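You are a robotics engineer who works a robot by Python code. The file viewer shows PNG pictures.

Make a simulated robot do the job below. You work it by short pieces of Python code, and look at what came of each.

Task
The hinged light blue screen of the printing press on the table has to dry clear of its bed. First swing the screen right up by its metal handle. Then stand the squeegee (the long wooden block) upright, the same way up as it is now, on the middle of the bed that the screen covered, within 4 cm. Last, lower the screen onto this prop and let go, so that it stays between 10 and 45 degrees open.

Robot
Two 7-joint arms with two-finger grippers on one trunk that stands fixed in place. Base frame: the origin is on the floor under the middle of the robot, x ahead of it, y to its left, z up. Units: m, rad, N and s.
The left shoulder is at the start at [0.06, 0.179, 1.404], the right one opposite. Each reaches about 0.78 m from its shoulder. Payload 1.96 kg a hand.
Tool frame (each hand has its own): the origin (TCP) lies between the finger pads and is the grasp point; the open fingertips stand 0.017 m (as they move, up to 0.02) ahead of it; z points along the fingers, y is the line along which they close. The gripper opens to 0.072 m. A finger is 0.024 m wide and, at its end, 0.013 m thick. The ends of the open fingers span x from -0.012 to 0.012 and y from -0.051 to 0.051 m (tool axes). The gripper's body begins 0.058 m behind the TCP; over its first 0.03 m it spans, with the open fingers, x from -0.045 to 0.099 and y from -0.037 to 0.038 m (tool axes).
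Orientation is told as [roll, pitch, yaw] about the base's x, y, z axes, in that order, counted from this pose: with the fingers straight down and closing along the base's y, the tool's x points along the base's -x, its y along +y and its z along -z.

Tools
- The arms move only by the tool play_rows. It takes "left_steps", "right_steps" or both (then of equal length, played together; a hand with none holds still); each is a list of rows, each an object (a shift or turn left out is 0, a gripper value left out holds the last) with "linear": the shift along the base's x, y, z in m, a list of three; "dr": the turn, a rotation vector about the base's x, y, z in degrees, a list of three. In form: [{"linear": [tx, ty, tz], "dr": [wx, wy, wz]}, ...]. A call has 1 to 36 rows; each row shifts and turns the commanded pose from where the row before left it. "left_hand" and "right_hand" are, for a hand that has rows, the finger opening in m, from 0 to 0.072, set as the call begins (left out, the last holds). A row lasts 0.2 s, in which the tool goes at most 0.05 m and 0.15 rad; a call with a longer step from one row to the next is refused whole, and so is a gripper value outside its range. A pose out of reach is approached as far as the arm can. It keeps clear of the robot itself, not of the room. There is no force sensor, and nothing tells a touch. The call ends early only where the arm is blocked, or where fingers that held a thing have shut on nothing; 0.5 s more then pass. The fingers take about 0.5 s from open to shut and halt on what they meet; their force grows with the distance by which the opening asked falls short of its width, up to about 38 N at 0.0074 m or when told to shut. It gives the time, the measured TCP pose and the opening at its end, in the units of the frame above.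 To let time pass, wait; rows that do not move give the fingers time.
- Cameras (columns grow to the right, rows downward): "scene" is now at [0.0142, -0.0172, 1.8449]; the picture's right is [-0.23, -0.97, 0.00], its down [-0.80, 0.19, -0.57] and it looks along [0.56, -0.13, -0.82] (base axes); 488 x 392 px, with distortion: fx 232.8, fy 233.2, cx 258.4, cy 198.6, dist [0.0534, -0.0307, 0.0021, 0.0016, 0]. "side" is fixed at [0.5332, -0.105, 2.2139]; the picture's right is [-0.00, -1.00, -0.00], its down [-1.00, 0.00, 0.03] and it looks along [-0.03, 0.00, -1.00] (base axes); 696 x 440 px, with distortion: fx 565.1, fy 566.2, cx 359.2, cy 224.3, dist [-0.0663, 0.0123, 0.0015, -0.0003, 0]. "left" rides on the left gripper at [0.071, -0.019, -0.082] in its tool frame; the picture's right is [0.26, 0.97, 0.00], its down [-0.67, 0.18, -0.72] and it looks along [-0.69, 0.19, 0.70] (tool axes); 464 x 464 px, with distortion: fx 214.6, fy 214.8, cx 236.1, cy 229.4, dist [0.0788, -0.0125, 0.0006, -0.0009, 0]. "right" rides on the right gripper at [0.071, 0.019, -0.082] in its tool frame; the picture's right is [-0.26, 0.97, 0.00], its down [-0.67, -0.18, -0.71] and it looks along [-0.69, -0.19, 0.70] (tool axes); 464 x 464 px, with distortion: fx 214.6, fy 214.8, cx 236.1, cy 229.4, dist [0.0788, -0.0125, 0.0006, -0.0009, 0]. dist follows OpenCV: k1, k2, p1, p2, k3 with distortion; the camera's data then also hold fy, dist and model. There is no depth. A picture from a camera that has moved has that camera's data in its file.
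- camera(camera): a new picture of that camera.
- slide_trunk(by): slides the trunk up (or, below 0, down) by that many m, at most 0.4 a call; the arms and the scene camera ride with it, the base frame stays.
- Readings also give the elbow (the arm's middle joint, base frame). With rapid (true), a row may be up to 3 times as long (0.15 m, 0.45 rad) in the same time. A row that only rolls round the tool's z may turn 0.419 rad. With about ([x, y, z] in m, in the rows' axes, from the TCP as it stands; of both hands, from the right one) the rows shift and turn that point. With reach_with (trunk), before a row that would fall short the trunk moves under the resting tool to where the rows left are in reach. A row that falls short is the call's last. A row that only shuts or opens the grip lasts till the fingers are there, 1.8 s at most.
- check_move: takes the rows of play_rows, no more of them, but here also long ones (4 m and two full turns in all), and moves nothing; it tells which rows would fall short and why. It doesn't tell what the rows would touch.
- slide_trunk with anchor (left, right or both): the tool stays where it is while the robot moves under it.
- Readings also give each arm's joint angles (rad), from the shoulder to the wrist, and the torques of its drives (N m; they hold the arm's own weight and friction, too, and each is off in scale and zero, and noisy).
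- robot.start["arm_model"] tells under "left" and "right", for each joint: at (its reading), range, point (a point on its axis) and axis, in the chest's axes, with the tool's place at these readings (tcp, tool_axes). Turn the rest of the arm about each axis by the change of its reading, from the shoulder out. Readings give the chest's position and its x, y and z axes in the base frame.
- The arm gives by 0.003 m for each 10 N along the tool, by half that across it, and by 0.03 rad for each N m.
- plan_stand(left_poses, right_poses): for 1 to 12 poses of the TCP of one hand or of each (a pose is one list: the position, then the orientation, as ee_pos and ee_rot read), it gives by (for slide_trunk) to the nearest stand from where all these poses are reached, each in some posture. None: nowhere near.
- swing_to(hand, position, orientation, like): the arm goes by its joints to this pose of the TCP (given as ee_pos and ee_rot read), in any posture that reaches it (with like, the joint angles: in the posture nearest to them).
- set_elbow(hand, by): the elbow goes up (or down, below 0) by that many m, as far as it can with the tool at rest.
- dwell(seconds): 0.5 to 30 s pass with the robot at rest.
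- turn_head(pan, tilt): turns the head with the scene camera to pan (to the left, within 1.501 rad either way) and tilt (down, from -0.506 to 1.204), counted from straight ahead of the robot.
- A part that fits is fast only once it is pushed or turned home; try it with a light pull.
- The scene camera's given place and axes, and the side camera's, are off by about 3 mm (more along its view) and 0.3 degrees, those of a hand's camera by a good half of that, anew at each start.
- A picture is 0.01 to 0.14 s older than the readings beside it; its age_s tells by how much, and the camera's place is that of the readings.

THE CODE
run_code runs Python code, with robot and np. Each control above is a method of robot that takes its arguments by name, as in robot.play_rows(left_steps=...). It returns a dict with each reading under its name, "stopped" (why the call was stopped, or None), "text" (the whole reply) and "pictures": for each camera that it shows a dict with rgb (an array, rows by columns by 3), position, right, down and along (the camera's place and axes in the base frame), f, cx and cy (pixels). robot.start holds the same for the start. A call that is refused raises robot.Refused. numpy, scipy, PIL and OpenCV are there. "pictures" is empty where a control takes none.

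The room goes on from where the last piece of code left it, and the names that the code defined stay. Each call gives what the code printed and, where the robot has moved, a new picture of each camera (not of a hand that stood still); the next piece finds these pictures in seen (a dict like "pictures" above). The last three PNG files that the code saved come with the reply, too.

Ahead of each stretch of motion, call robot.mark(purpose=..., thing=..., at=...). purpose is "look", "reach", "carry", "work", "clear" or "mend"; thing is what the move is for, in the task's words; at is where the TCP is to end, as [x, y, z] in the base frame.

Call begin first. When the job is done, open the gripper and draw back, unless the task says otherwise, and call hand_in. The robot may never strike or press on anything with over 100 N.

Request:
begin()

```text
The code runs in /workdir/runs/start0.
time: 0.0
left_ee_pos: [0.553, 0.0779, 1.5206]
left_ee_rot: [0.0, -0.001, 0.0]
left_opening: 0.0719
left_joint angles: [-0.028, 0.902, 0.942, 0.344, 2.361, -2.011, -2.806]
left_joint torques: [1.09, -15.14, 0.74, -3.37, -0.14, -0.13, 0.03]
left_elbow: [0.2815, 0.1465, 1.556]
right_ee_pos: [0.3743, -0.2764, 1.5822]
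right_ee_rot: [0.0, 0.0, -0.001]
right_opening: 0.0721
right_joint angles: [-0.873, 0.737, -2.044, 1.401, -2.419, -2.011, 2.196]
right_joint torques: [0.2, -7.17, -6.13, -4.0, -0.03, -0.05, 0.01]
right_elbow: [0.1925, -0.0686, 1.6112]
trunk travel left (down, up): [-0.949, 0.041]
chest position: [0.0033, -0.0005, 1.4037]
chest axes: [[1.0, -0.0002, -0.0022], [0.0002, 1.0, 0.0002], [0.0022, -0.0002, 1.0]]
head pan, tilt: [-0.236, 0.958]
at 0 s; pictures: scene, right, left, side
```

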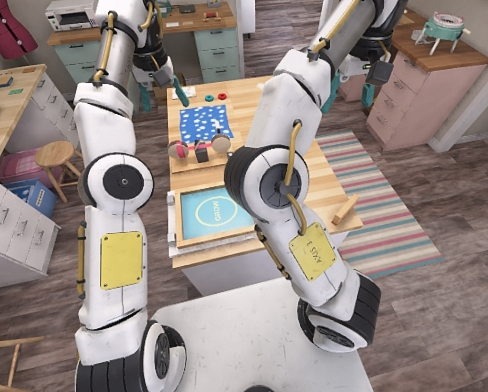

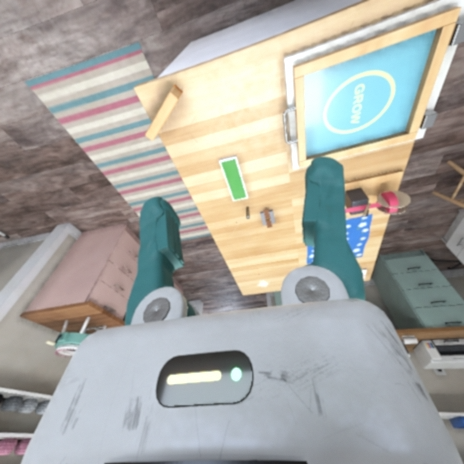

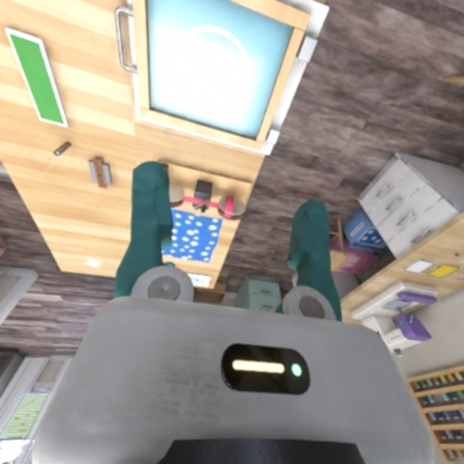

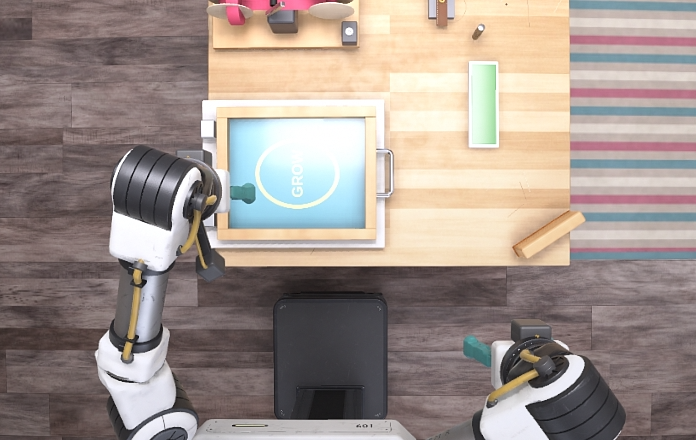

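```python
import numpy as np, cv2
from PIL import Image
S=robot.start
print(S.keys())
for k,p in S['pictures'].items():
    print(k,{a:(b if a!='rgb' else b.shape) for a,b in p.items()})
print(S['arm_model'])
def crop(p,box,s,name):
    im=Image.fromarray(np.asarray(p['rgb']).astype(np.uint8)).crop(box)
    im=im.resize((im.width*s,im.height*s),Image.BICUBIC); im.save(name)
P0=S['pictures']
crop(P0['side'],(180,80,420,280),5,'a.png')
crop(P0['side'],(490,190,610,280),8,'b.png')
crop(P0['right'],(120,0,464,240),4,'c.png')
```

```text
dict_keys(['stopped', 'text', 'time', 'left_ee_pos', 'left_ee_rot', 'left_opening', 'left_joint angles', 'left_joint torques', 'left_elbow', 'right_ee_pos', 'right_ee_rot', 'right_opening', 'right_joint angles', 'right_joint torques', 'right_elbow', 'trunk travel left (down, up)', 'chest position', 'chest axes', 'head pan, tilt', 'pictures', 'arm_model'])
scene {'position': array([ 0.0142, -0.0172,  1.8449]), 'right': array([-2.340e-01, -9.722e-01,  3.000e-04]), 'down': array([-0.7967,  0.1916, -0.5732]), 'along': array([ 0.5572, -0.1344, -0.8194]), 'f': 232.8, 'cx': 258.4, 'cy': 198.6, 'fy': 233.2, 'dist': array([ 0.0534, -0.0307,  0.0021,  0.0016,  0.    ]), 'model': 'radial', 'age_s': 0.088, 'rgb': (392, 488, 3)}
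right {'position': array([ 0.3036, -0.2571,  1.6637]), 'right': array([2.618e-01, 9.651e-01, 8.000e-04]), 'down': array([ 0.674 , -0.1835,  0.7156]), 'along': array([ 0.6908, -0.1868, -0.6985]), 'f': 214.6, 'cx': 236.1, 'cy': 229.4, 'fy': 214.8, 'dist': array([ 0.0788, -0.0125,  0.0006, -0.0009,  0.    ]), 'model': 'radial', 'age_s': 0.106, 'rgb': (464, 464, 3)}
left {'position': array([0.4822, 0.0571, 1.6033]), 'right': array([-2.615e-01,  9.652e-01, -5.000e-04]), 'down': array([0.6736, 0.1828, 0.7161]), 'along': array([ 0.6913,  0.1868, -0.698 ]), 'f': 214.6, 'cx': 236.1, 'cy': 229.4, 'fy': 214.8, 'dist': array([ 0.0788, -0.0125,  0.0006, -0.0009,  0.    ]), 'model': 'radial', 'age_s': 0.1, 'rgb': (464, 464, 3)}
side {'position': array([ 0.5332, -0.105 ,  2.2139]), 'right': array([-2.e-04, -1.e+00, -9.e-04]), 'down': array([-9.997e-01,  2.000e-04,  2.590e-02]), 'along': array([-2.590e-02,  9.000e-04, -9.997e-01]), 'f': 565.1, 'cx': 359.2, 'cy': 224.3, 'fy': 566.2, 'dist': array([-0.0663,  0.0123,  0.0015, -0.0003,  0.    ]), 'model': 'radial', 'age_s': 0.076, 'rgb': (440, 696, 3)}
{'left': {'at': [-0.02758, 0.90234, 0.94318, 0.34453, 2.36161, -2.0101, -2.80701], 'range': [[-2.25147, 2.25147], [-0.31416, 2.70526], [-2.56563, 2.56563], [0.03491, 2.56563], [-2.86234, 2.86234], [-2.00713, 0.95993], [-3.00197, 3.00197]], 'point': [[0.0572, 0.1788, -0.0995], [0.0569, 0.1788, 0.0005], [0.1204, 0.1771, 0.0508], [0.2802, 0.1447, 0.1524], [0.3636, 0.1413, 0.2176], [0.5451, 0.0781, 0.3091], [0.5455, 0.0781, 0.2391]], 'axis': [[-0.0022, 0.0002, 1.0], [0.0276, 0.9996, -0.0001], [-0.7831, 0.0215, -0.6215], [0.5191, 0.573, -0.6342], [-0.8528, 0.297, -0.4296], [-0.3284, -0.9445, -0.0012], [-0.0049, 0.0005, 1.0]], 'slides': [False, False, False, False, False, False, False], 'tcp': [0.5461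, 0.078, 0.1211], 'tool_axes': [[-1.0, 0.0, -0.0049], [0.0, 1.0, -0.0005], [0.0049, -0.0005, -1.0]]}, 'right': {'at': [-0.87179, 0.73583, -2.0443, 1.40202, -2.41903, -2.00992, 2.19597], 'range': [[-2.25147, 2.25147], [-0.31416, 2.70526], [-2.56563, 2.56563], [0.03491, 2.56563], [-2.86234, 2.86234], [-2.00713, 0.95993], [-3.00197, 3.00197]], 'point': [[0.0572, -0.1783, -0.0994], [0.0569, -0.1783, 0.0006], [0.0918, -0.1366, 0.0606], [0.1891, -0.0683, 0.2115], [0.254, -0.1194, 0.2778], [0.3666, -0.2755, 0.3688], [0.3669, -0.2755, 0.2988]], 'axis': [[0.0022, -0.0002, -1.0], [-0.7655, 0.6435, -0.0018], [0.4303, 0.514, 0.7421], [0.7748, 0.2115, -0.5957], [0.5288, -0.7332, 0.4275], [-0.8103, -0.586, -0.0027], [0.0037, -0.0005, -1.0]], 'slides': [False, False, False, False, False, False, False], 'tcp': [0.3673, -0.2756, 0.1808], 'tool_axes': [[-1.0, -0.001, -0.0037], [-0.001, 1.0, -0.0005], [0.0037, -0.0005, -1.0]]}}
at 0 s; pictures: a.png, b.png, c.png
```

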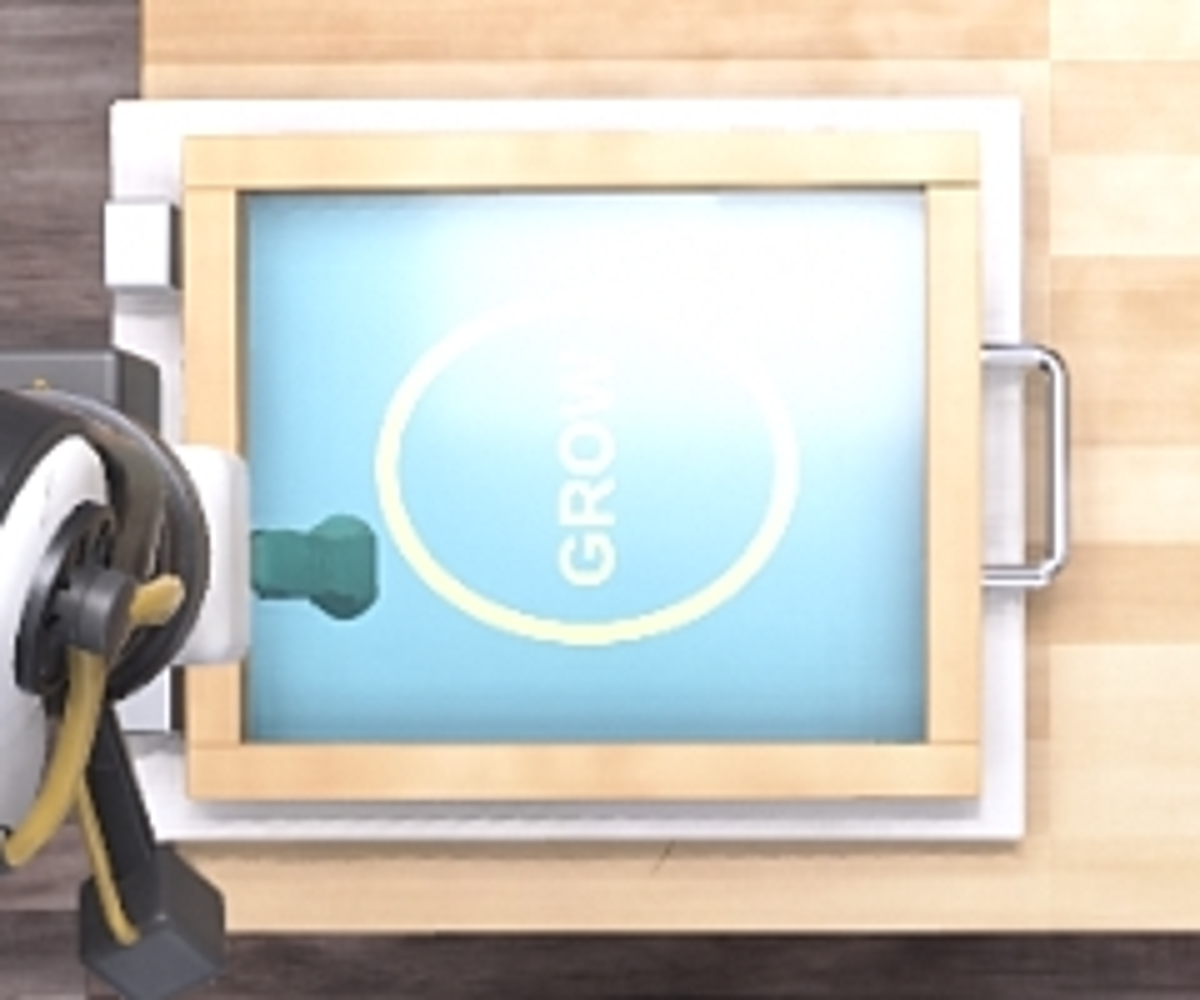

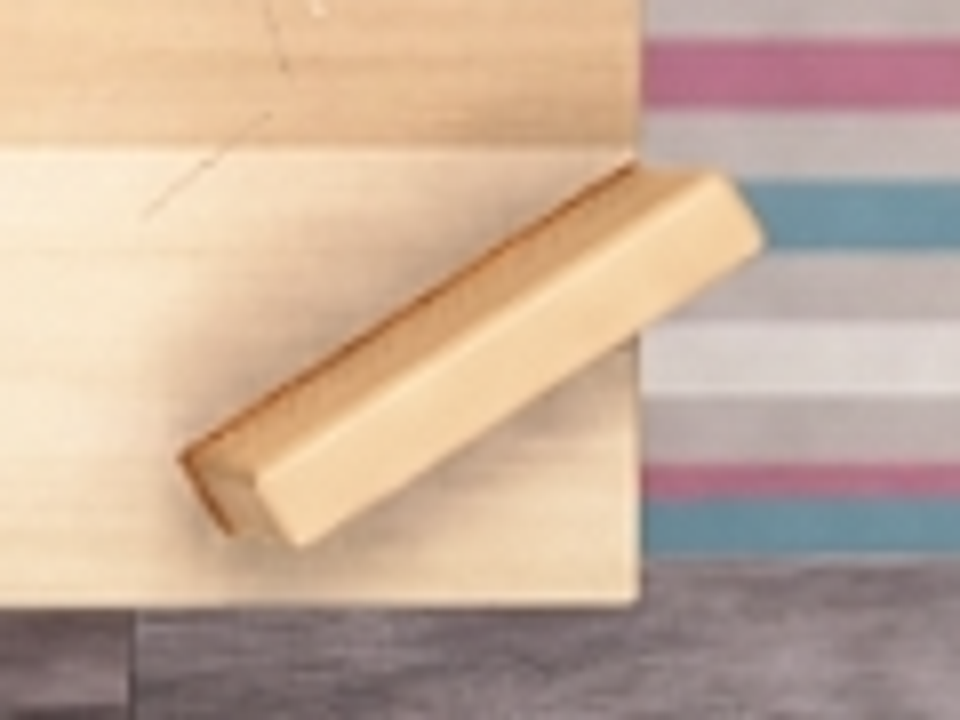

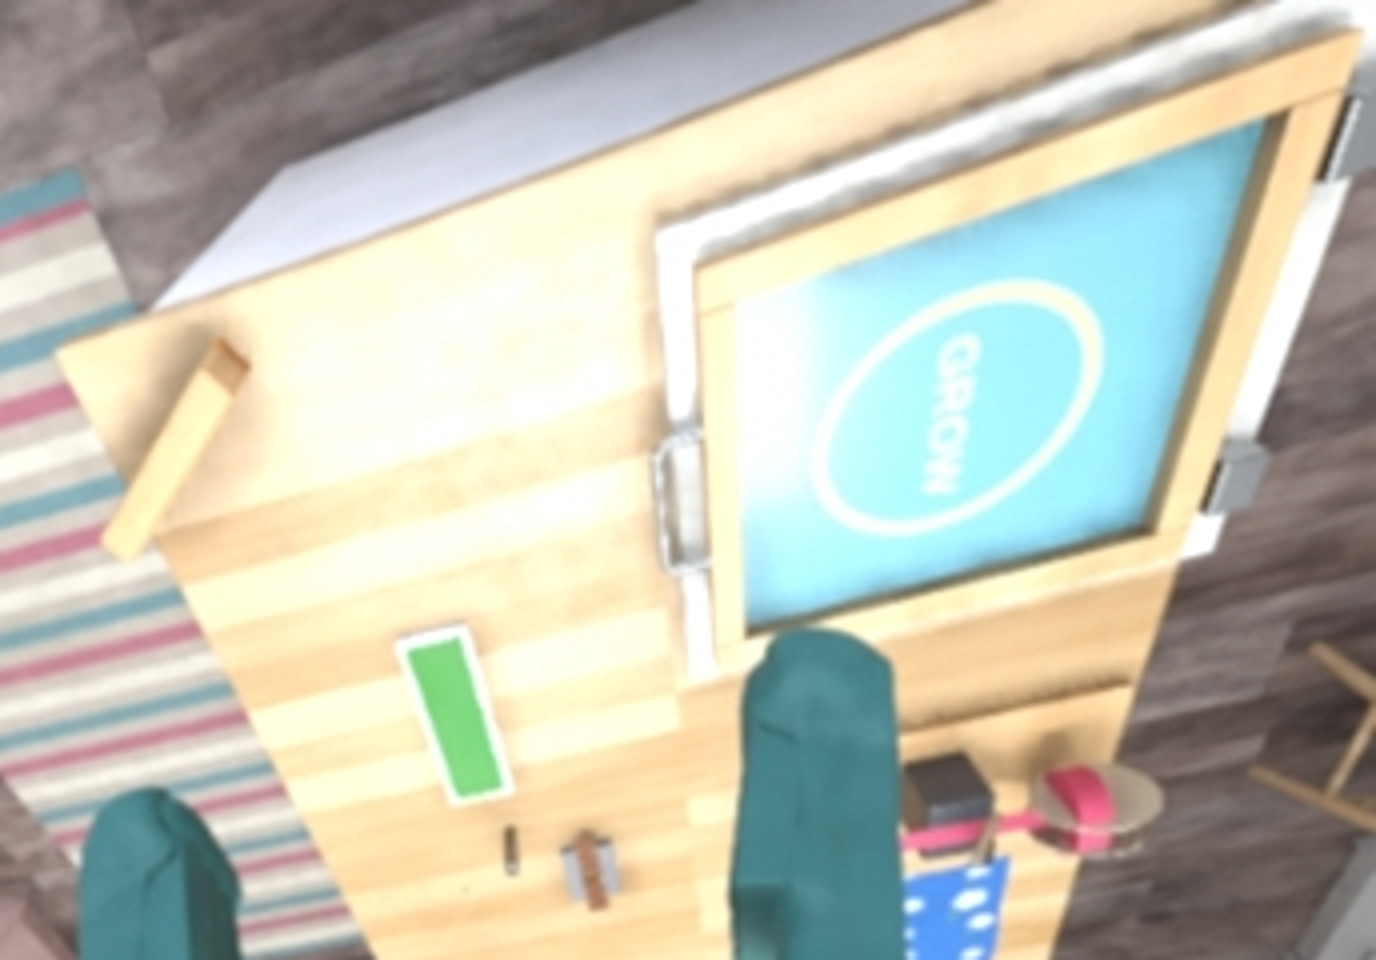

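```python
crop(P0['left'],(100,0,340,170),5,'a.png')
crop(P0['scene'],(155,170,285,280),9,'b.png')
crop(P0['scene'],(310,180,380,245),14,'c.png')
```

```text
at 0 s; pictures: a.png, b.png, c.png
```

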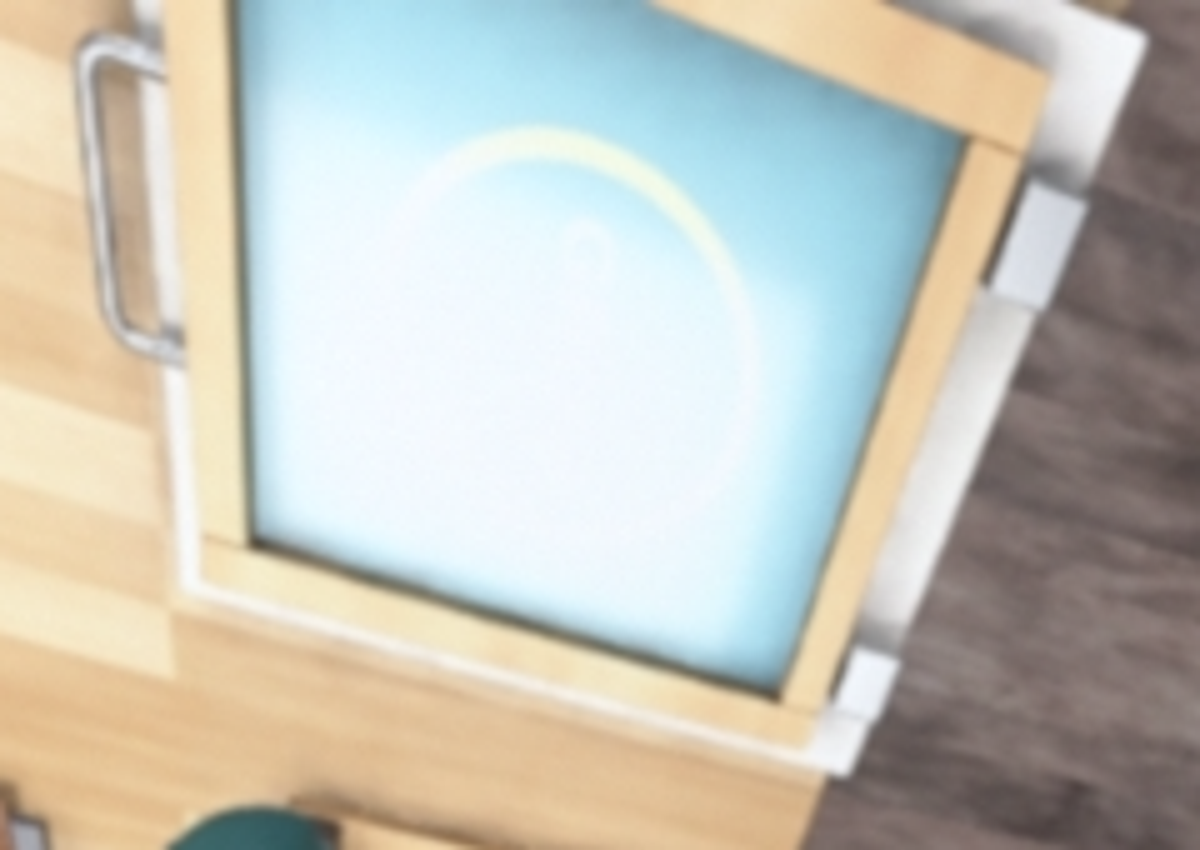

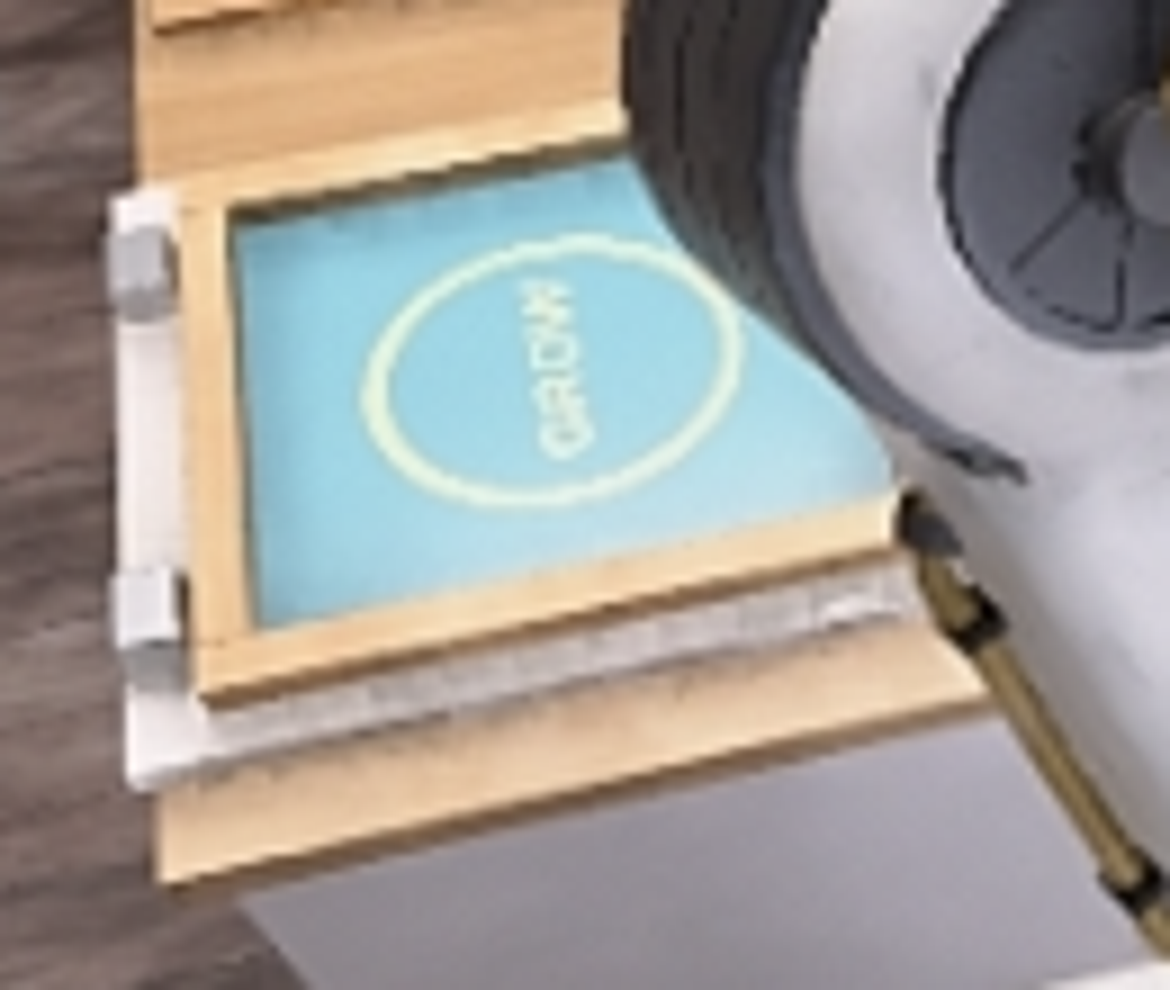

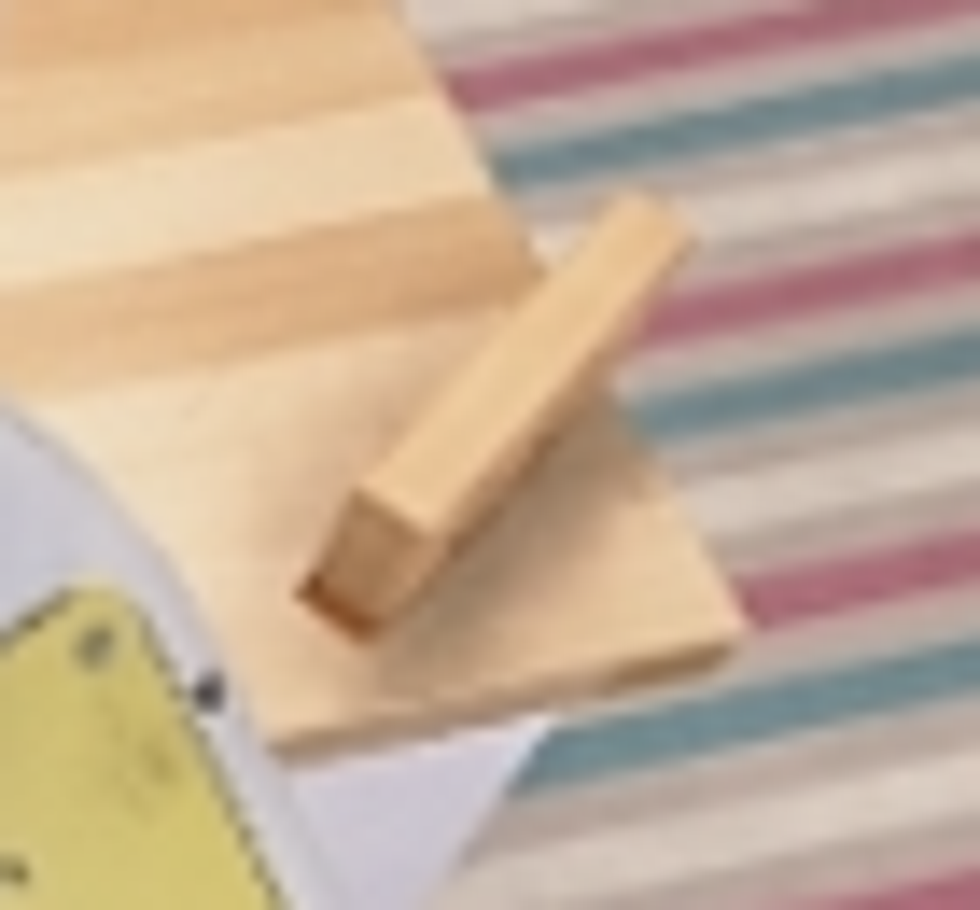

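```python
def Kd(p): return np.array([[p['f'],0,p['cx']],[0,p.get('fy',p['f']),p['cy']],[0,0,1.]]), np.array(p['dist'],float)
def Rc(p): return np.array([p['right'],p['down'],p['along']]).T
def ray(p,uv):
    K,d=Kd(p); n=cv2.undistortPoints(np.array([[uv]],float),K,d)[0,0]
    v=Rc(p)@np.array([n[0],n[1],1]); return np.array(p['position']),v/np.linalg.norm(v)
def proj(p,X):
    K,d=Kd(p); X=np.atleast_2d(X); Y=(X-p['position'])@Rc(p)
    return cv2.projectPoints(Y.astype(float),np.zeros(3),np.zeros(3),K,d)[0][:,0]
def tri(obs):
    A=np.zeros((3,3));b=np.zeros(3)
    for p,uv in obs:
        o,v=ray(p,uv);M=np.eye(3)-np.outer(v,v);A+=M;b+=M@o
    X=np.linalg.solve(A,b)
    return X,[np.round(proj(p,X)[0]-uv,1).tolist() for p,uv in obs]
def onz(p,uv,z):
    o,v=ray(p,uv);return o+v*(z-o[2])/v[2]
def U(box,s): return lambda u,v: np.array([box[0]+u/s-.5,box[1]+v/s-.5])
np.set_printoptions(precision=4,suppress=True)
sa=lambda u,v:(P0['side'],U((180,80),5)(u,v))
sb=lambda u,v:(P0['side'],U((490,190),8)(u,v))
r_=lambda u,v:(P0['right'],U((120,0),4)(u,v))
l_=lambda u,v:(P0['left'],U((100,0),5)(u,v))
c1=lambda u,v:(P0['scene'],U((155,170),9)(u,v))
c2=lambda u,v:(P0['scene'],U((310,180),14)(u,v))
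pts={'frame near-left':[sa(188,797),r_(1362,32),l_(1049,72),c1(199,694)],
'frame near-right':[sa(980,796),r_(694,266)],
'frame far-right':[sa(979,133),l_(203,582),r_(718,665)],
'frame far-left':[sa(184,136),l_(808,748)],
'inner far-left':[sa(238,187),l_(780,702),c1(226,206),r_(1155,533)],
'inner far-right':[sa(927,185),l_(248,548),r_(745,638)],
'inner near-left':[sa(241,743),l_(972,137),r_(1290,110)],
'bed far-right':[sa(1021,98),l_(183,592),r_(692,680)],
'bed far-left':[sa(112,101),l_(848,776),r_(1213,550),c1(112,197)],
'bed near-right':[sa(1024,836),r_(657,230)],
'bed near-left':[l_(1148,36),c1(128,780)],
'table near-right':[sb(638,603),r_(56,352),c2(745,632)],
'handle far':[sa(1056,358),l_(118,338),r_(672,566)],
'handle near':[sa(1056,572),l_(94,50),r_(662,446)],
'hinge far top far-left':[sa(105,202),l_(880,720),r_(1252,510)],
'hinge far top near-left':[sa(105,287),l_(900,660),r_(1272,444)],
'sq top A':[sb(255,478),c2(360,490),r_(232,394)],
'sq top B':[sb(300,547),c2(425,538),r_(200,368)],
'sq top C':[sb(767,240),c2(697,225),r_(102,545)],
'sq top D':[sb(722,172),c2(635,187),r_(130,562)],
'sq bot A':[sb(178,460),c2(297,595),r_(250,368)],
'sq bot B':[sb(226,535),c2(365,642),r_(222,340)],
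}
for k,o in pts.items(): print(k,*tri(o))
```

```text
frame near-left [0.4671 0.2144 0.9495] [[0.6, 0.3], [-0.7, 2.8], [1.6, -0.7], [0.4, 0.5]]
frame near-right [ 0.4659 -0.1402  0.919 ] [[-0.5, 0.3], [-0.4, 0.5]]
frame far-right [ 0.7648 -0.1415  0.9385] [[0.6, 0.6], [1.4, -1.3], [-0.3, 1.7]]
frame far-left [0.7653 0.2169 0.9422] [[0.7, 0.1], [0.4, 0.2]]
inner far-left [0.7383 0.1901 0.9519] [[0.7, 1.1], [1.0, 0.2], [0.4, 0.9], [-0.3, 2.4]]
inner far-right [ 0.741  -0.1175  0.9407] [[0.3, 0.6], [1.1, -0.6], [-0.4, 1.2]]
inner near-left [0.4915 0.193  0.9412] [[0.2, 0.1], [1.3, -1.2], [-1.3, 1.8]]
bed far-right [ 0.7858 -0.1615  0.9153] [[0.6, 0.3], [0.8, -0.6], [-0.1, 0.9]]
bed far-left [0.7836 0.2557 0.9229] [[0.4, 0.8], [1.1, 0.0], [-0.4, 2.0], [0.6, 0.7]]
bed near-right [ 0.4454 -0.1605  0.8951] [[-0.8, 0.6], [-0.7, 0.9]]
bed near-left [0.4489 0.2545 0.9221] [[0.5, 0.2], [0.3, -0.0]]
table near-right [ 0.4024 -0.5957  0.9046] [[-0.2, 0.9], [0.5, 1.7], [0.0, 0.4]]
handle far [ 0.6641 -0.1748  0.9342] [[-0.1, 0.6], [1.3, -1.9], [-0.7, 2.1]]
handle near [ 0.568 -0.174  0.933] [[-0.5, 0.3], [0.7, -1.6], [-0.7, 1.6]]
hinge far top far-left [0.7338 0.2515 0.9506] [[0.3, 0.4], [0.5, 0.1], [-0.5, 0.4]]
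hinge far top near-left [0.6972 0.2548 0.9383] [[0.4, 0.4], [1.9, -1.4], [-2.0, 2.5]]
sq top A [ 0.4438 -0.4616  0.9762] [[0.0, 1.1], [0.0, 0.5], [0.6, 2.0]]
sq top B [ 0.4248 -0.4753  0.9739] [[0.2, 1.0], [0.2, 0.5], [0.9, 1.8]]
sq top C [ 0.5096 -0.6041  0.9805] [[0.5, 1.1], [-0.3, 0.5], [0.5, 1.5]]
sq top D [ 0.5277 -0.5916  0.9798] [[0.5, 1.4], [-0.4, 0.7], [0.4, 1.9]]
sq bot A [ 0.4446 -0.4591  0.9105] [[0.5, 1.0], [0.1, 0.5], [0.9, 1.6]]
sq bot B [ 0.4232 -0.4717  0.9129] [[0.1, 0.9], [-0.1, 0.4], [0.4, 1.5]]
at 0 s; pictures: none, as the robot has not moved
```

```python
from scipy.spatial.transform import Rotation as Rot
from scipy.optimize import least_squares
names=['side','scene','left','right']
def adj(p,d):
    q=dict(p);R=Rot.from_rotvec(d[3:]).as_matrix()@Rc(p)
    q['position']=p['position']+d[:3];q['right'],q['down'],q['along']=R.T;return q
def nm(p): return [n for n in names if P0[n] is p][0]
keys=list(pts)
grp={k:('fr' if k.startswith(('frame','inner')) else 'bed' if k.startswith('bed') else 'h' if k.startswith('handle') else 'hg' if k.startswith('hinge') else 'st' if k.startswith('sq top') else 'tab') for k in keys}
G=sorted(set(grp.values()))
X0=np.array([tri(pts[k])[0] for k in keys])
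def res(v):
    D=v[:24].reshape(4,6);Z=dict(zip(G,v[24:24+len(G)]));XY=v[24+len(G):].reshape(-1,2)
    C={n:adj(P0[n],d) for n,d in zip(names,D)};r=[]
    for k,xy in zip(keys,XY):
        for p,uv in pts[k]: r+=list((proj(C[nm(p)],np.r_[xy,Z[grp[k]]])[0]-uv)/0.5)
    for d,s in zip(D,[1,1,.6,.6]): r+=list(d[:3]/(.003*s))+list(d[3:]/(.0052*s))
    return np.array(r)
v0=np.r_[np.zeros(24),[0.93]*len(G),X0[:,:2].ravel()]
so=least_squares(res,v0,loss='soft_l1')
D=so.x[:24].reshape(4,6);print(D);print(dict(zip(G,so.x[24:24+len(G)].round(4))))
for k,xy in zip(keys,so.x[24+len(G):].reshape(-1,2)):print(k,xy)
print(np.sqrt(np.mean(so.fun**2)))
AM=S['arm_model']
def fk(h,q,full=False):
    m=AM[h];R=np.eye(3);t=np.zeros(3);P=[]
    for i in range(7):
        p=np.array(m['point'][i]);a=np.array(m['axis'][i]);a=a/np.linalg.norm(a)
        P.append(R@p+t)
        Ri=Rot.from_rotvec(a*(q[i]-m['at'][i])).as_matrix()
        t=t+R@(p-Ri@p);R=R@Ri
    T=R@np.array(m['tcp'])+t;RT=R@np.array(m['tool_axes']).T
    return (T,RT,np.array(P)) if full else (T,RT)
for q4 in [0.035,0.1,0.2,0.3,0.5,0.8]:
    q=np.array(AM['left']['at']);q[3]=q4
    T,R,P=fk('left',q,True);print(q4,np.linalg.norm(P[5]-P[1]))
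print(fk('left',np.zeros(7),True))
```

```text
[[-0.0004  0.0004  0.001  -0.0017  0.0011 -0.0007]
 [ 0.0002 -0.0005 -0.0014 -0.0014  0.0054  0.002 ]
 [-0.0013  0.0005  0.0001  0.002   0.0022 -0.0015]
 [ 0.0014 -0.0005  0.     -0.0022 -0.0026 -0.0005]]
{'bed': np.float64(0.9144), 'fr': np.float64(0.9413), 'h': np.float64(0.933), 'hg': np.float64(0.9467), 'st': np.float64(0.9721), 'tab': np.float64(0.9043)}
frame near-left [0.4664 0.2159]
frame near-right [ 0.465 -0.143]
frame far-right [ 0.7639 -0.1424]
frame far-left [0.7637 0.2169]
inner far-left [0.7406 0.1923]
inner far-right [ 0.7403 -0.1185]
inner near-left [0.4915 0.192 ]
bed far-right [ 0.7853 -0.1625]
bed far-left [0.7854 0.2575]
bed near-right [ 0.4449 -0.1632]
bed near-left [0.446  0.2574]
table near-right [ 0.4019 -0.598 ]
handle far [ 0.6643 -0.1763]
handle near [ 0.5676 -0.1742]
hinge far top far-left [0.734  0.2516]
hinge far top near-left [0.6956 0.2512]
sq top A [ 0.4435 -0.4647]
sq top B [ 0.4243 -0.4777]
sq top C [ 0.5103 -0.6092]
sq top D [ 0.5285 -0.5962]
sq bot A [ 0.4446 -0.4625]
sq bot B [ 0.4234 -0.4761]
0.6923569054945389
0.035 0.5841321234715926
0.1 0.5857400574138957
0.2 0.587011867426745
0.3 0.5868242204361157
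0.5 0.5820761665355633
0.8 0.5641402540963685
(array([0.0555, 0.1789, 0.7715]), array([[ 1.    ,  0.0001, -0.0021],
       [-0.0001,  1.    ,  0.0004],
       [ 0.0021, -0.0004,  1.    ]]), array([[ 0.0572,  0.1788, -0.0995],
       [ 0.0569,  0.1788,  0.0005],
       [ 0.0568,  0.1789,  0.0815],
       [ 0.0909,  0.1788,  0.2706],
       [ 0.0562,  0.1789,  0.3707],
       [ 0.0558,  0.1789,  0.5835],
       [ 0.0557,  0.1789,  0.6535]]))
at 0 s; pictures: none, as the robot has not moved
```

```python
R0=np.diag([-1.,1,-1])
def R_of(e): return Rot.from_euler('xyz',e).as_matrix()@R0
def e_of(R): return Rot.from_matrix(R@R0.T).as_euler('xyz')
def Rx(d): return Rot.from_euler('x',d,degrees=True).as_matrix()
def Ry(d): return Rot.from_euler('y',d,degrees=True).as_matrix()
def Rz(d): return Rot.from_euler('z',d,degrees=True).as_matrix()
def rows(poses):
    return [{'linear':(b[0]-a[0]).tolist(),'dr':Rot.from_matrix(b[1]@a[1].T).as_rotvec(degrees=True).tolist()} for a,b in zip(poses[:-1],poses[1:])]
def pose(r,h): return np.array(r[h+'_ee_pos']),R_of(r[h+'_ee_rot'])
H=np.array([0.615,0.217,0.931])
def swing(g,th,H): return H+Rx(-th)@(g[0]-H),Rx(-th)@g[1]
for beta in (40,45):
  gL=(np.array([0.612,-0.176,0.939]),Ry(-beta)@Rz(180)@R0)
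  for dz in (0.17,0.22):
    o=np.array([0,0,dz]);p0=pose(S,'left')
    L=[p0,((p0[0]+gL[0]+o+[0,0,.08])/2,Ry(-beta/2)@Rz(90)@R0),(gL[0]+o+[0,0,.08],gL[1])]+[(swing(gL,t,H)[0]+o,swing(gL,t,H)[1]) for t in range(0,121,10)]
    print(beta,dz,robot.check_move(left_steps=rows(L))['text'])
for gam in (15,20):
  for dz in (0.17,0.22):
    o=np.array([0,0,dz]);p0=pose(S,'right')
    Rp=Ry(-gam)@R0;Rg=Rz(-56.8)@Rp
    a=np.array([.477,-.537,.955])+o;b=np.array([.615,.035,.97])+o
    L=[p0,(a+[0,0,.1],Rg),(a,Rg),(a+[0,0,.08],Rg),(b+[0,0,.06],Rp),(b,Rp),(b+[0,0,.08],Rp),(b+[-.15,-.4,.15],Rp)]
    print('R',gam,dz,robot.check_move(right_steps=rows(L))['text'])
```

```text
40 0.17 every row is in reach
40 0.22 every row is in reach
45 0.17 every row is in reach
45 0.22 every row is in reach
R 15 0.17 right hand would fall short: row 4, 5, 6 (row 4: joint 7 at its end (1 is at the shoulder); short by 0.04 m and 0.07 rad; another posture of the arm reaches the last pose; with reach_with the robot looks for a place from which the rows are in reach)
R 15 0.22 right hand would fall short: row 4, 5, 6 (row 4: joint 7 at its end (1 is at the shoulder); short by 0.044 m and 0.07 rad; another posture of the arm reaches the last pose; with reach_with the robot looks for a place from which the rows are in reach)
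R 20 0.17 right hand would fall short: row 4, 5, 6 (row 4: joint 7 at its end (1 is at the shoulder); short by 0.011 m and 0.017 rad; another posture of the arm reaches the last pose; with reach_with the robot looks for a place from which the rows are in reach)
R 20 0.22 right hand would fall short: row 4, 5, 6 (row 4: joint 7 at its end (1 is at the shoulder); short by 0.016 m and 0.017 rad; another posture of the arm reaches the last pose; with reach_with the robot looks for a place from which the rows are in reach)
at 0 s; pictures: scene, side
```

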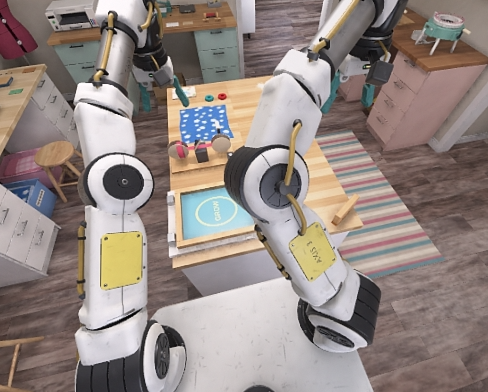

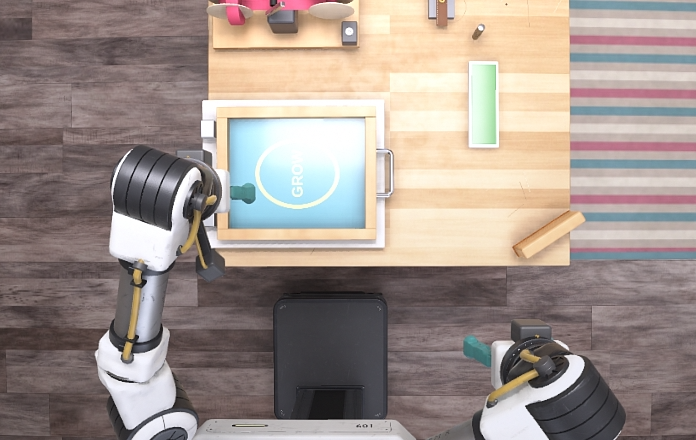

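```python
for gam in (15,25):
  for dz in (0.17,0.22):
    o=np.array([0,0,dz]);p0=pose(S,'right')
    Rp=Ry(-gam)@Rz(180)@R0;Rg=Rz(-56.8)@Rp
    a=np.array([.477,-.537,.955])+o;b=np.array([.615,.035,.97])+o
    L=[p0,(a+[0,0,.1],Rg),(a,Rg),(a+[0,0,.08],Rg),(b+[0,0,.06],Rp),(b,Rp),(b+[0,0,.08],Rp),(b+[-.12,-.42,.15],Rz(-30)@Rp)]
    print('R',gam,dz,robot.check_move(right_steps=rows(L))['text'])
for beta in (25,30,35,40):
  gL=(np.array([0.612,-0.176,0.939]),Ry(-beta)@Rz(180)@R0)
  for dz in (0.17,0.22):
    o=np.array([0,0,dz]);p0=pose(S,'left')
    L=[p0,((p0[0]+gL[0]+o+[0,0,.08])/2,Ry(-beta/2)@Rz(90)@R0),(gL[0]+o-.08*gL[1][:,2],gL[1])]+[(swing(gL,t,H)[0]+o,swing(gL,t,H)[1]) for t in range(0,121,10)]
    w=gL[0]-.188*gL[1][:,2]
    print(beta,dz,np.linalg.norm(w-[.06,.179,1.404-dz]),robot.check_move(left_steps=rows(L))['text'])
# average several still pictures for a cleaner look at the hinge
def avg(cam,n=6):
    ps=[robot.camera(camera=cam)['pictures'][cam] for _ in range(n)]
    p=dict(ps[-1]);p['rgb']=np.mean([q['rgb'] for q in ps],0);return p
side0=avg('side');left0=avg('left');right0=avg('right');scene0=avg('scene')
crop(side0,(195,95,245,150),18,'a.png');crop(left0,(280,0,340,75),14,'b.png');crop(side0,(360,140,410,205),14,'c.png')
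```

```text
R 15 0.17 every row is in reach
R 15 0.22 every row is in reach
R 25 0.17 every row is in reach
R 25 0.22 every row is in reach
25 0.17 0.6040323458235405 left hand would fall short: row 3, 15 (row 3: the arm is stretched; short by 0.028 m and 0.0 rad; no clear posture reaches the last pose from here; it does with the tool turned by [0.0, 0.262, 0.454] rad about the base axes; with reach_with the robot looks for a place from which the rows are in reach)
25 0.22 0.5957295201661389 left hand would fall short: row 3, 15 (row 3: the arm is stretched; short by 0.011 m and 0.0 rad; no clear posture reaches the last pose from here; it does with the tool turned by [0.0, 0.262, 0.454] rad about the base axes; with reach_with the robot looks for a place from which the rows are in reach)
30 0.17 0.5943588665210859 left hand would fall short: row 3, 15 (row 3: the arm is stretched; short by 0.007 m and 0.0 rad; no clear posture reaches the last pose from here; it does with the tool turned by [0.0, 0.262, 0.454] rad about the base axes; with reach_with the robot looks for a place from which the rows are in reach)
30 0.22 0.5852723637789311 left hand would fall short: row 15 (row 15: the arm is stretched; short by 0.019 m and 0.052 rad; no clear posture reaches the last pose from here; it does with the tool turned by [0.0, 0.262, 0.454] rad about the base axes; with reach_with the robot looks for a place from which the rows are in reach)
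35 0.17 0.5858248191481245 every row is in reach
35 0.22 0.5758391938402297 every row is in reach
40 0.17 0.5785468834965601 every row is in reach
40 0.22 0.5675545189091697 every row is in reach
at 0 s; pictures: scene, side, a.png, b.png, c.png
```

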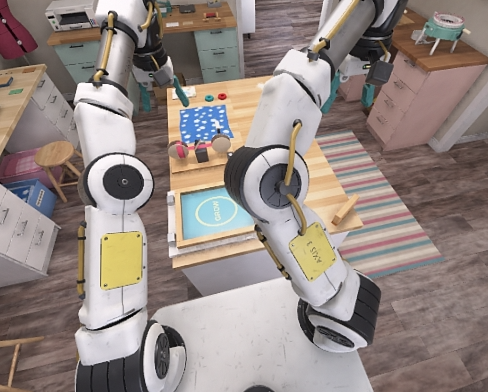

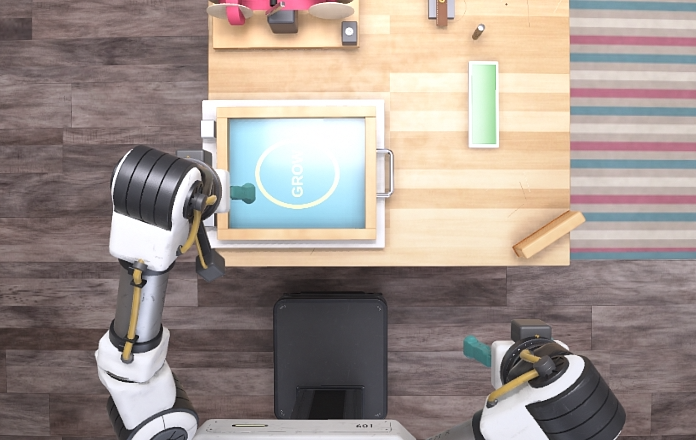

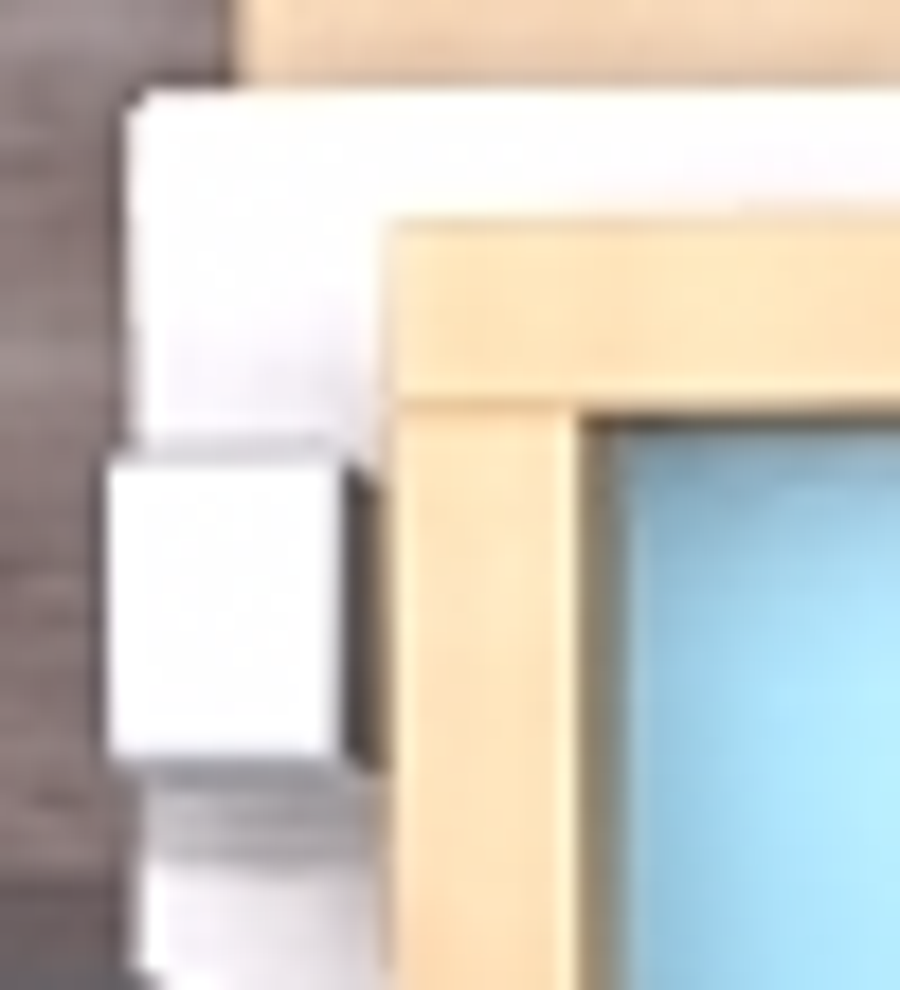

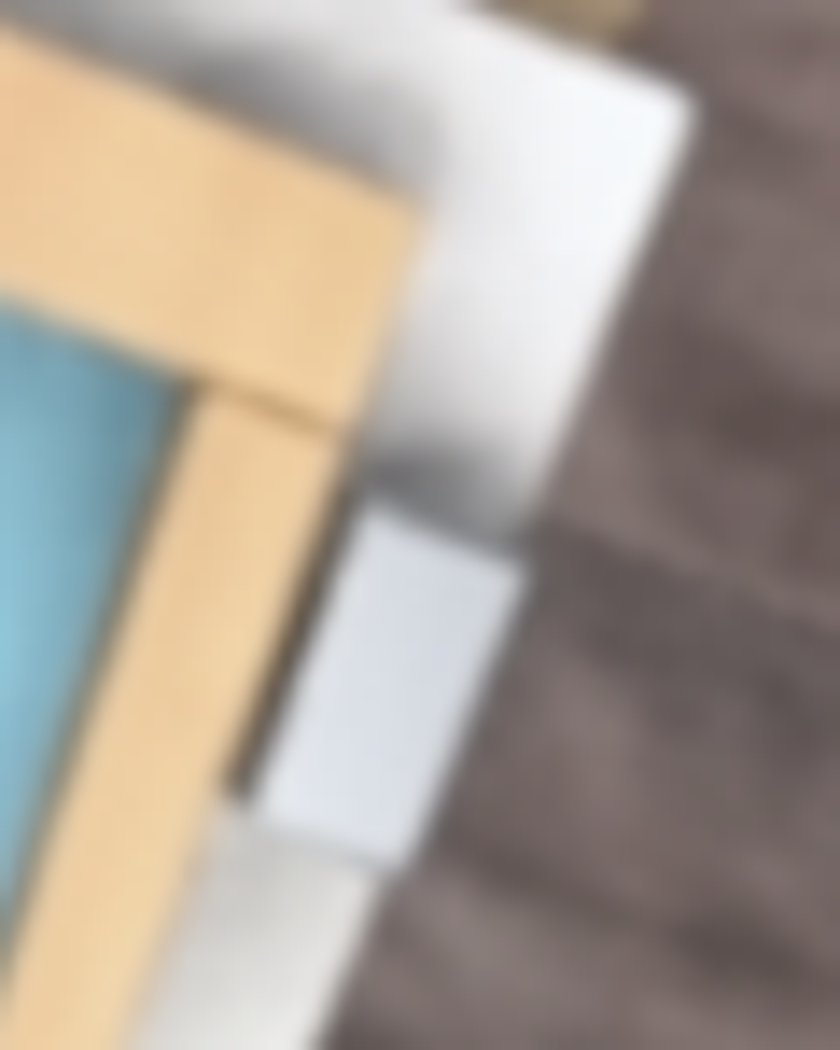

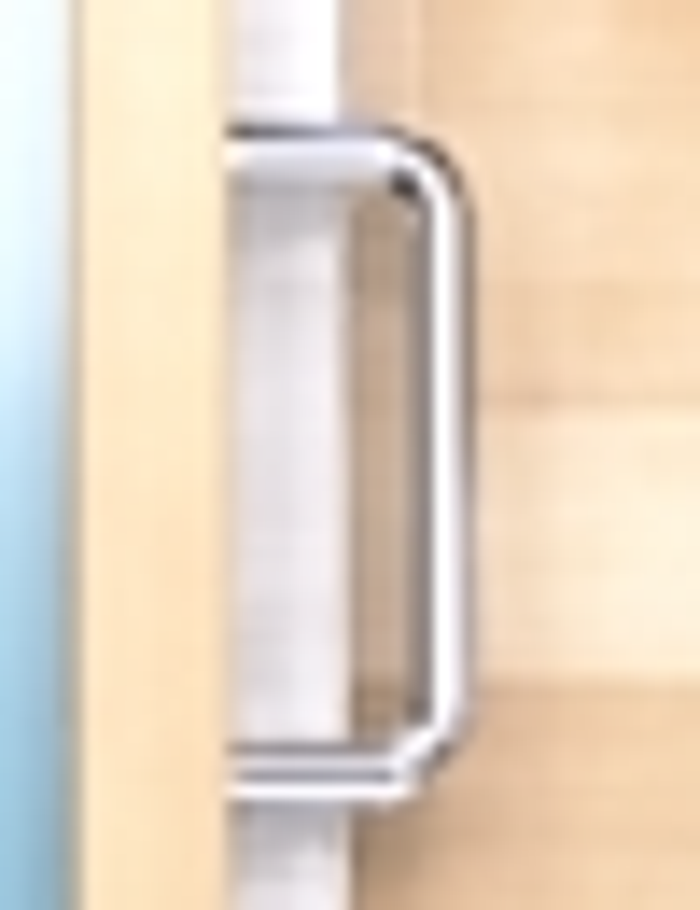

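```python
def prof(N,r=3):
    v=np.array([min(1,(i+.5)/r,(N-i-.5)/r) for i in range(N)]);return np.r_[0,np.cumsum(v)]/v.sum()
def slerp(A,B,s): return Rot.from_rotvec(s*Rot.from_matrix(B@A.T).as_rotvec()).as_matrix()@A
def line(a,b,N,r=2): return [(a[0]+s*(b[0]-a[0]),slerp(a[1],b[1],s)) for s in prof(N,r)]
beta=38;gam=20
gL=(np.array([0.614,-0.177,0.939]),Ry(-beta)@Rz(180)@R0)
preL=(gL[0]-.055*gL[1][:,2]+[0,0,.015],gL[1])
Rp=Ry(-gam)@Rz(180)@R0;gR=(np.array([.477,-.537,.953]),Rz(-56.8)@Rp)
preR=(gR[0]-.095*gR[1][:,2],gR[1])
robot.mark(purpose='reach',thing='metal handle of the screen',at=preL[0].tolist())
r=robot.slide_trunk(by=-0.23);print(r['text'])
a=pose(r,'left');b=pose(r,'right')
N=26;ss=prof(N)
PL=[(a[0]+s*(preL[0]-a[0])+np.array([0,0,.05])*np.sin(np.pi*s),Ry(-beta*s)@Rz(180*s)@slerp(a[1],R0,s)) for s in ss]
PR=[(b[0]+s*(preR[0]-b[0])+np.array([0,-.05,.02])*np.sin(np.pi*s),slerp(b[1],preR[1],s)) for s in ss]
c=robot.check_move(left_steps=rows(PL),right_steps=rows(PR))['text'];print(c)
if c.startswith('every'):
    r=robot.play_rows(left_steps=rows(PL),right_steps=rows(PR),left_hand=0.028,right_hand=0.06);print(r['text'])
```

```text
time: 3.5
left_ee_pos: [0.5528, 0.0778, 1.2919]
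left_ee_rot: [0.0, -0.001, 0.0]
left_opening: 0.0719
left_joint angles: [-0.028, 0.906, 0.948, 0.34, 2.354, -2.012, -2.808]
left_joint torques: [0.48, -15.86, 0.81, -3.79, -0.06, -0.11, 0.0]
left_elbow: [0.283, 0.1429, 1.3248]
right_ee_pos: [0.3725, -0.2749, 1.3519]
right_ee_rot: [0.0, 0.001, -0.001]
right_opening: 0.0721
right_joint angles: [-0.867, 0.737, -2.042, 1.4, -2.419, -2.011, 2.196]
right_joint torques: [0.42, -7.01, -5.89, -4.25, 0.01, -0.12, 0.02]
right_elbow: [0.1887, -0.0708, 1.386]
trunk travel left (down, up): [-0.719, 0.271]
chest position: [0.0023, -0.0005, 1.1732]
chest axes: [[1.0, 0.0, -0.002], [0.0, 1.0, 0.0001], [0.002, -0.0001, 1.0]]
head pan, tilt: [-0.236, 0.958]
every row is in reach
time: 9.9
left_ee_pos: [0.5788, -0.1761, 0.997]
left_ee_rot: [0.001, 0.665, 3.141]
left_opening: 0.0277
left_joint angles: [-0.604, 1.04, 0.22, 1.098, 2.131, -0.7, 1.368]
left_joint torques: [1.16, -17.09, -0.01, -6.71, -0.55, -0.06, -0.03]
left_elbow: [0.261, 0.0318, 1.28]
right_ee_pos: [0.4591, -0.5107, 1.0433]
right_ee_rot: [0.003, 0.344, 2.148]
right_opening: 0.0604
right_joint angles: [0.019, 0.801, -0.885, 1.592, -2.416, -0.738, -0.122]
right_joint torques: [-0.06, -14.4, -6.41, -5.27, -0.04, 0.42, 0.04]
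right_elbow: [0.2683, -0.2097, 1.3437]
left joints allow a turn about the tool's z of: [4.363, -1.92]
right joints allow a turn about the tool's z of: [3.316, -3.142]
trunk travel left (down, up): [-0.719, 0.271]
chest position: [0.0025, -0.0028, 1.1733]
chest axes: [[1.0, 0.0, -0.0022], [0.0, 1.0, 0.0016], [0.0022, -0.0016, 1.0]]
head pan, tilt: [-0.236, 0.958]
at 10 s; pictures: scene, right, left, side
```

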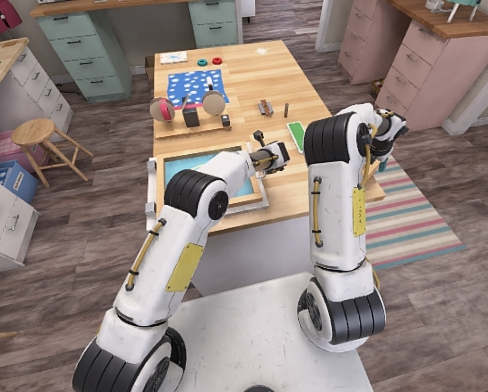

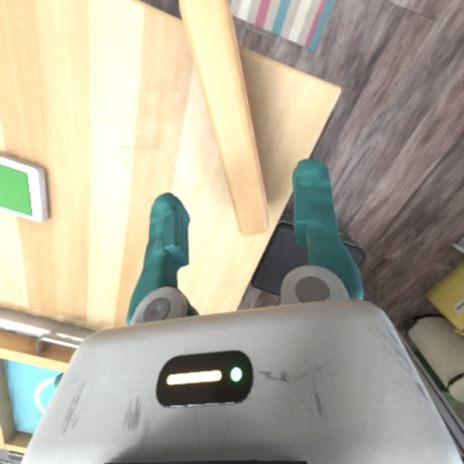

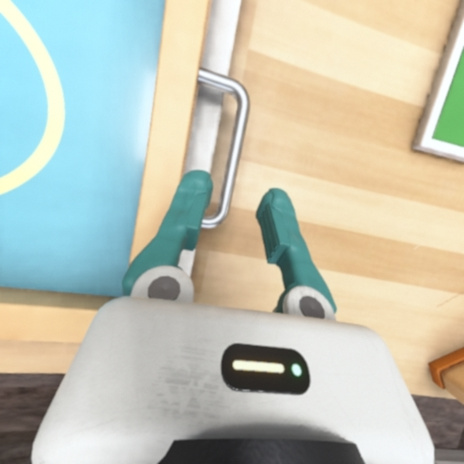

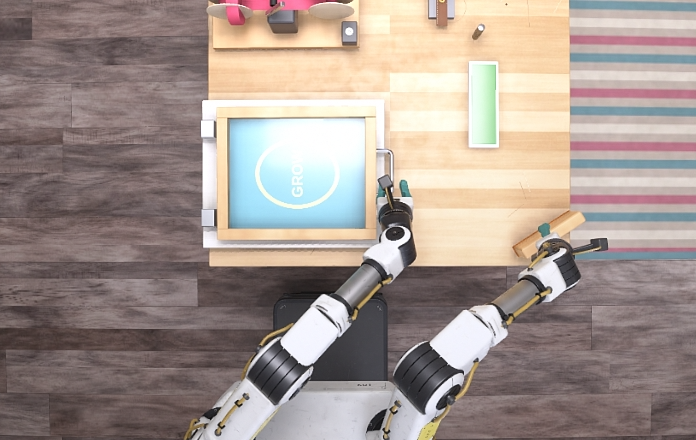

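```python
P1=dict(seen)
def overlay(p,lines,box,s,name):
    im=Image.fromarray(np.asarray(p['rgb']).astype(np.uint8)).crop(box)
    im=np.array(im.resize((im.width*s,im.height*s),Image.BICUBIC))
    for L,col in lines:
        L=np.array(L,float)
        X=np.concatenate([np.linspace(a,b,30) for a,b in zip(L[:-1],L[1:])])
        Y=(X-p['position'])@Rc(p);ok=(Y[:,2]>0.01)&(np.hypot(Y[:,0],Y[:,1])<1.6*Y[:,2])
        uv=(proj(p,X)+.5-box[:2])*s
        for i in range(len(uv)-1):
            if ok[i] and ok[i+1]: cv2.line(im,tuple(np.round(uv[i]).astype(int).tolist()),tuple(np.round(uv[i+1]).astype(int).tolist()),col,1,cv2.LINE_AA)
    Image.fromarray(im).save(name)
def rect(x0,x1,y0,y1,z): return [[x0,y0,z],[x1,y0,z],[x1,y1,z],[x0,y1,z],[x0,y0,z]]
M=[(rect(.465,.765,-.143,.217,.942),(255,0,0)),(rect(.49,.74,-.118,.192,.942),(255,0,0)),(rect(.445,.785,-.163,.257,.915),(0,0,255)),([[.565,-.143,.932],[.565,-.176,.932],[.665,-.176,.932],[.665,-.143,.932]],(0,160,0))]
overlay(P1['left'],M,(100,0,340,300),4,'a.png')
def sqbox(c,yaw,z,l=.157,w=.023):
    return (np.array(rect(-l/2,l/2,-w/2,w/2,0))@Rz(yaw).T+[c[0],c[1],z]).tolist()
MS=[(sqbox([.477,-.537],-56.8,.972),(255,0,0)),(sqbox([.477,-.537],-56.8,.903),(0,0,255))]
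overlay(P1['right'],M+MS,(0,0,464,464),3,'b.png')
overlay(P1['right'],M+MS,(0,290,110,400),10,'c.png')
print(P1['left']['position'],P1['right']['position'])
```

```text
[ 0.5838 -0.1595  1.1076] [ 0.4652 -0.5533  1.1425]
at 10 s; pictures: a.png, b.png, c.png
```

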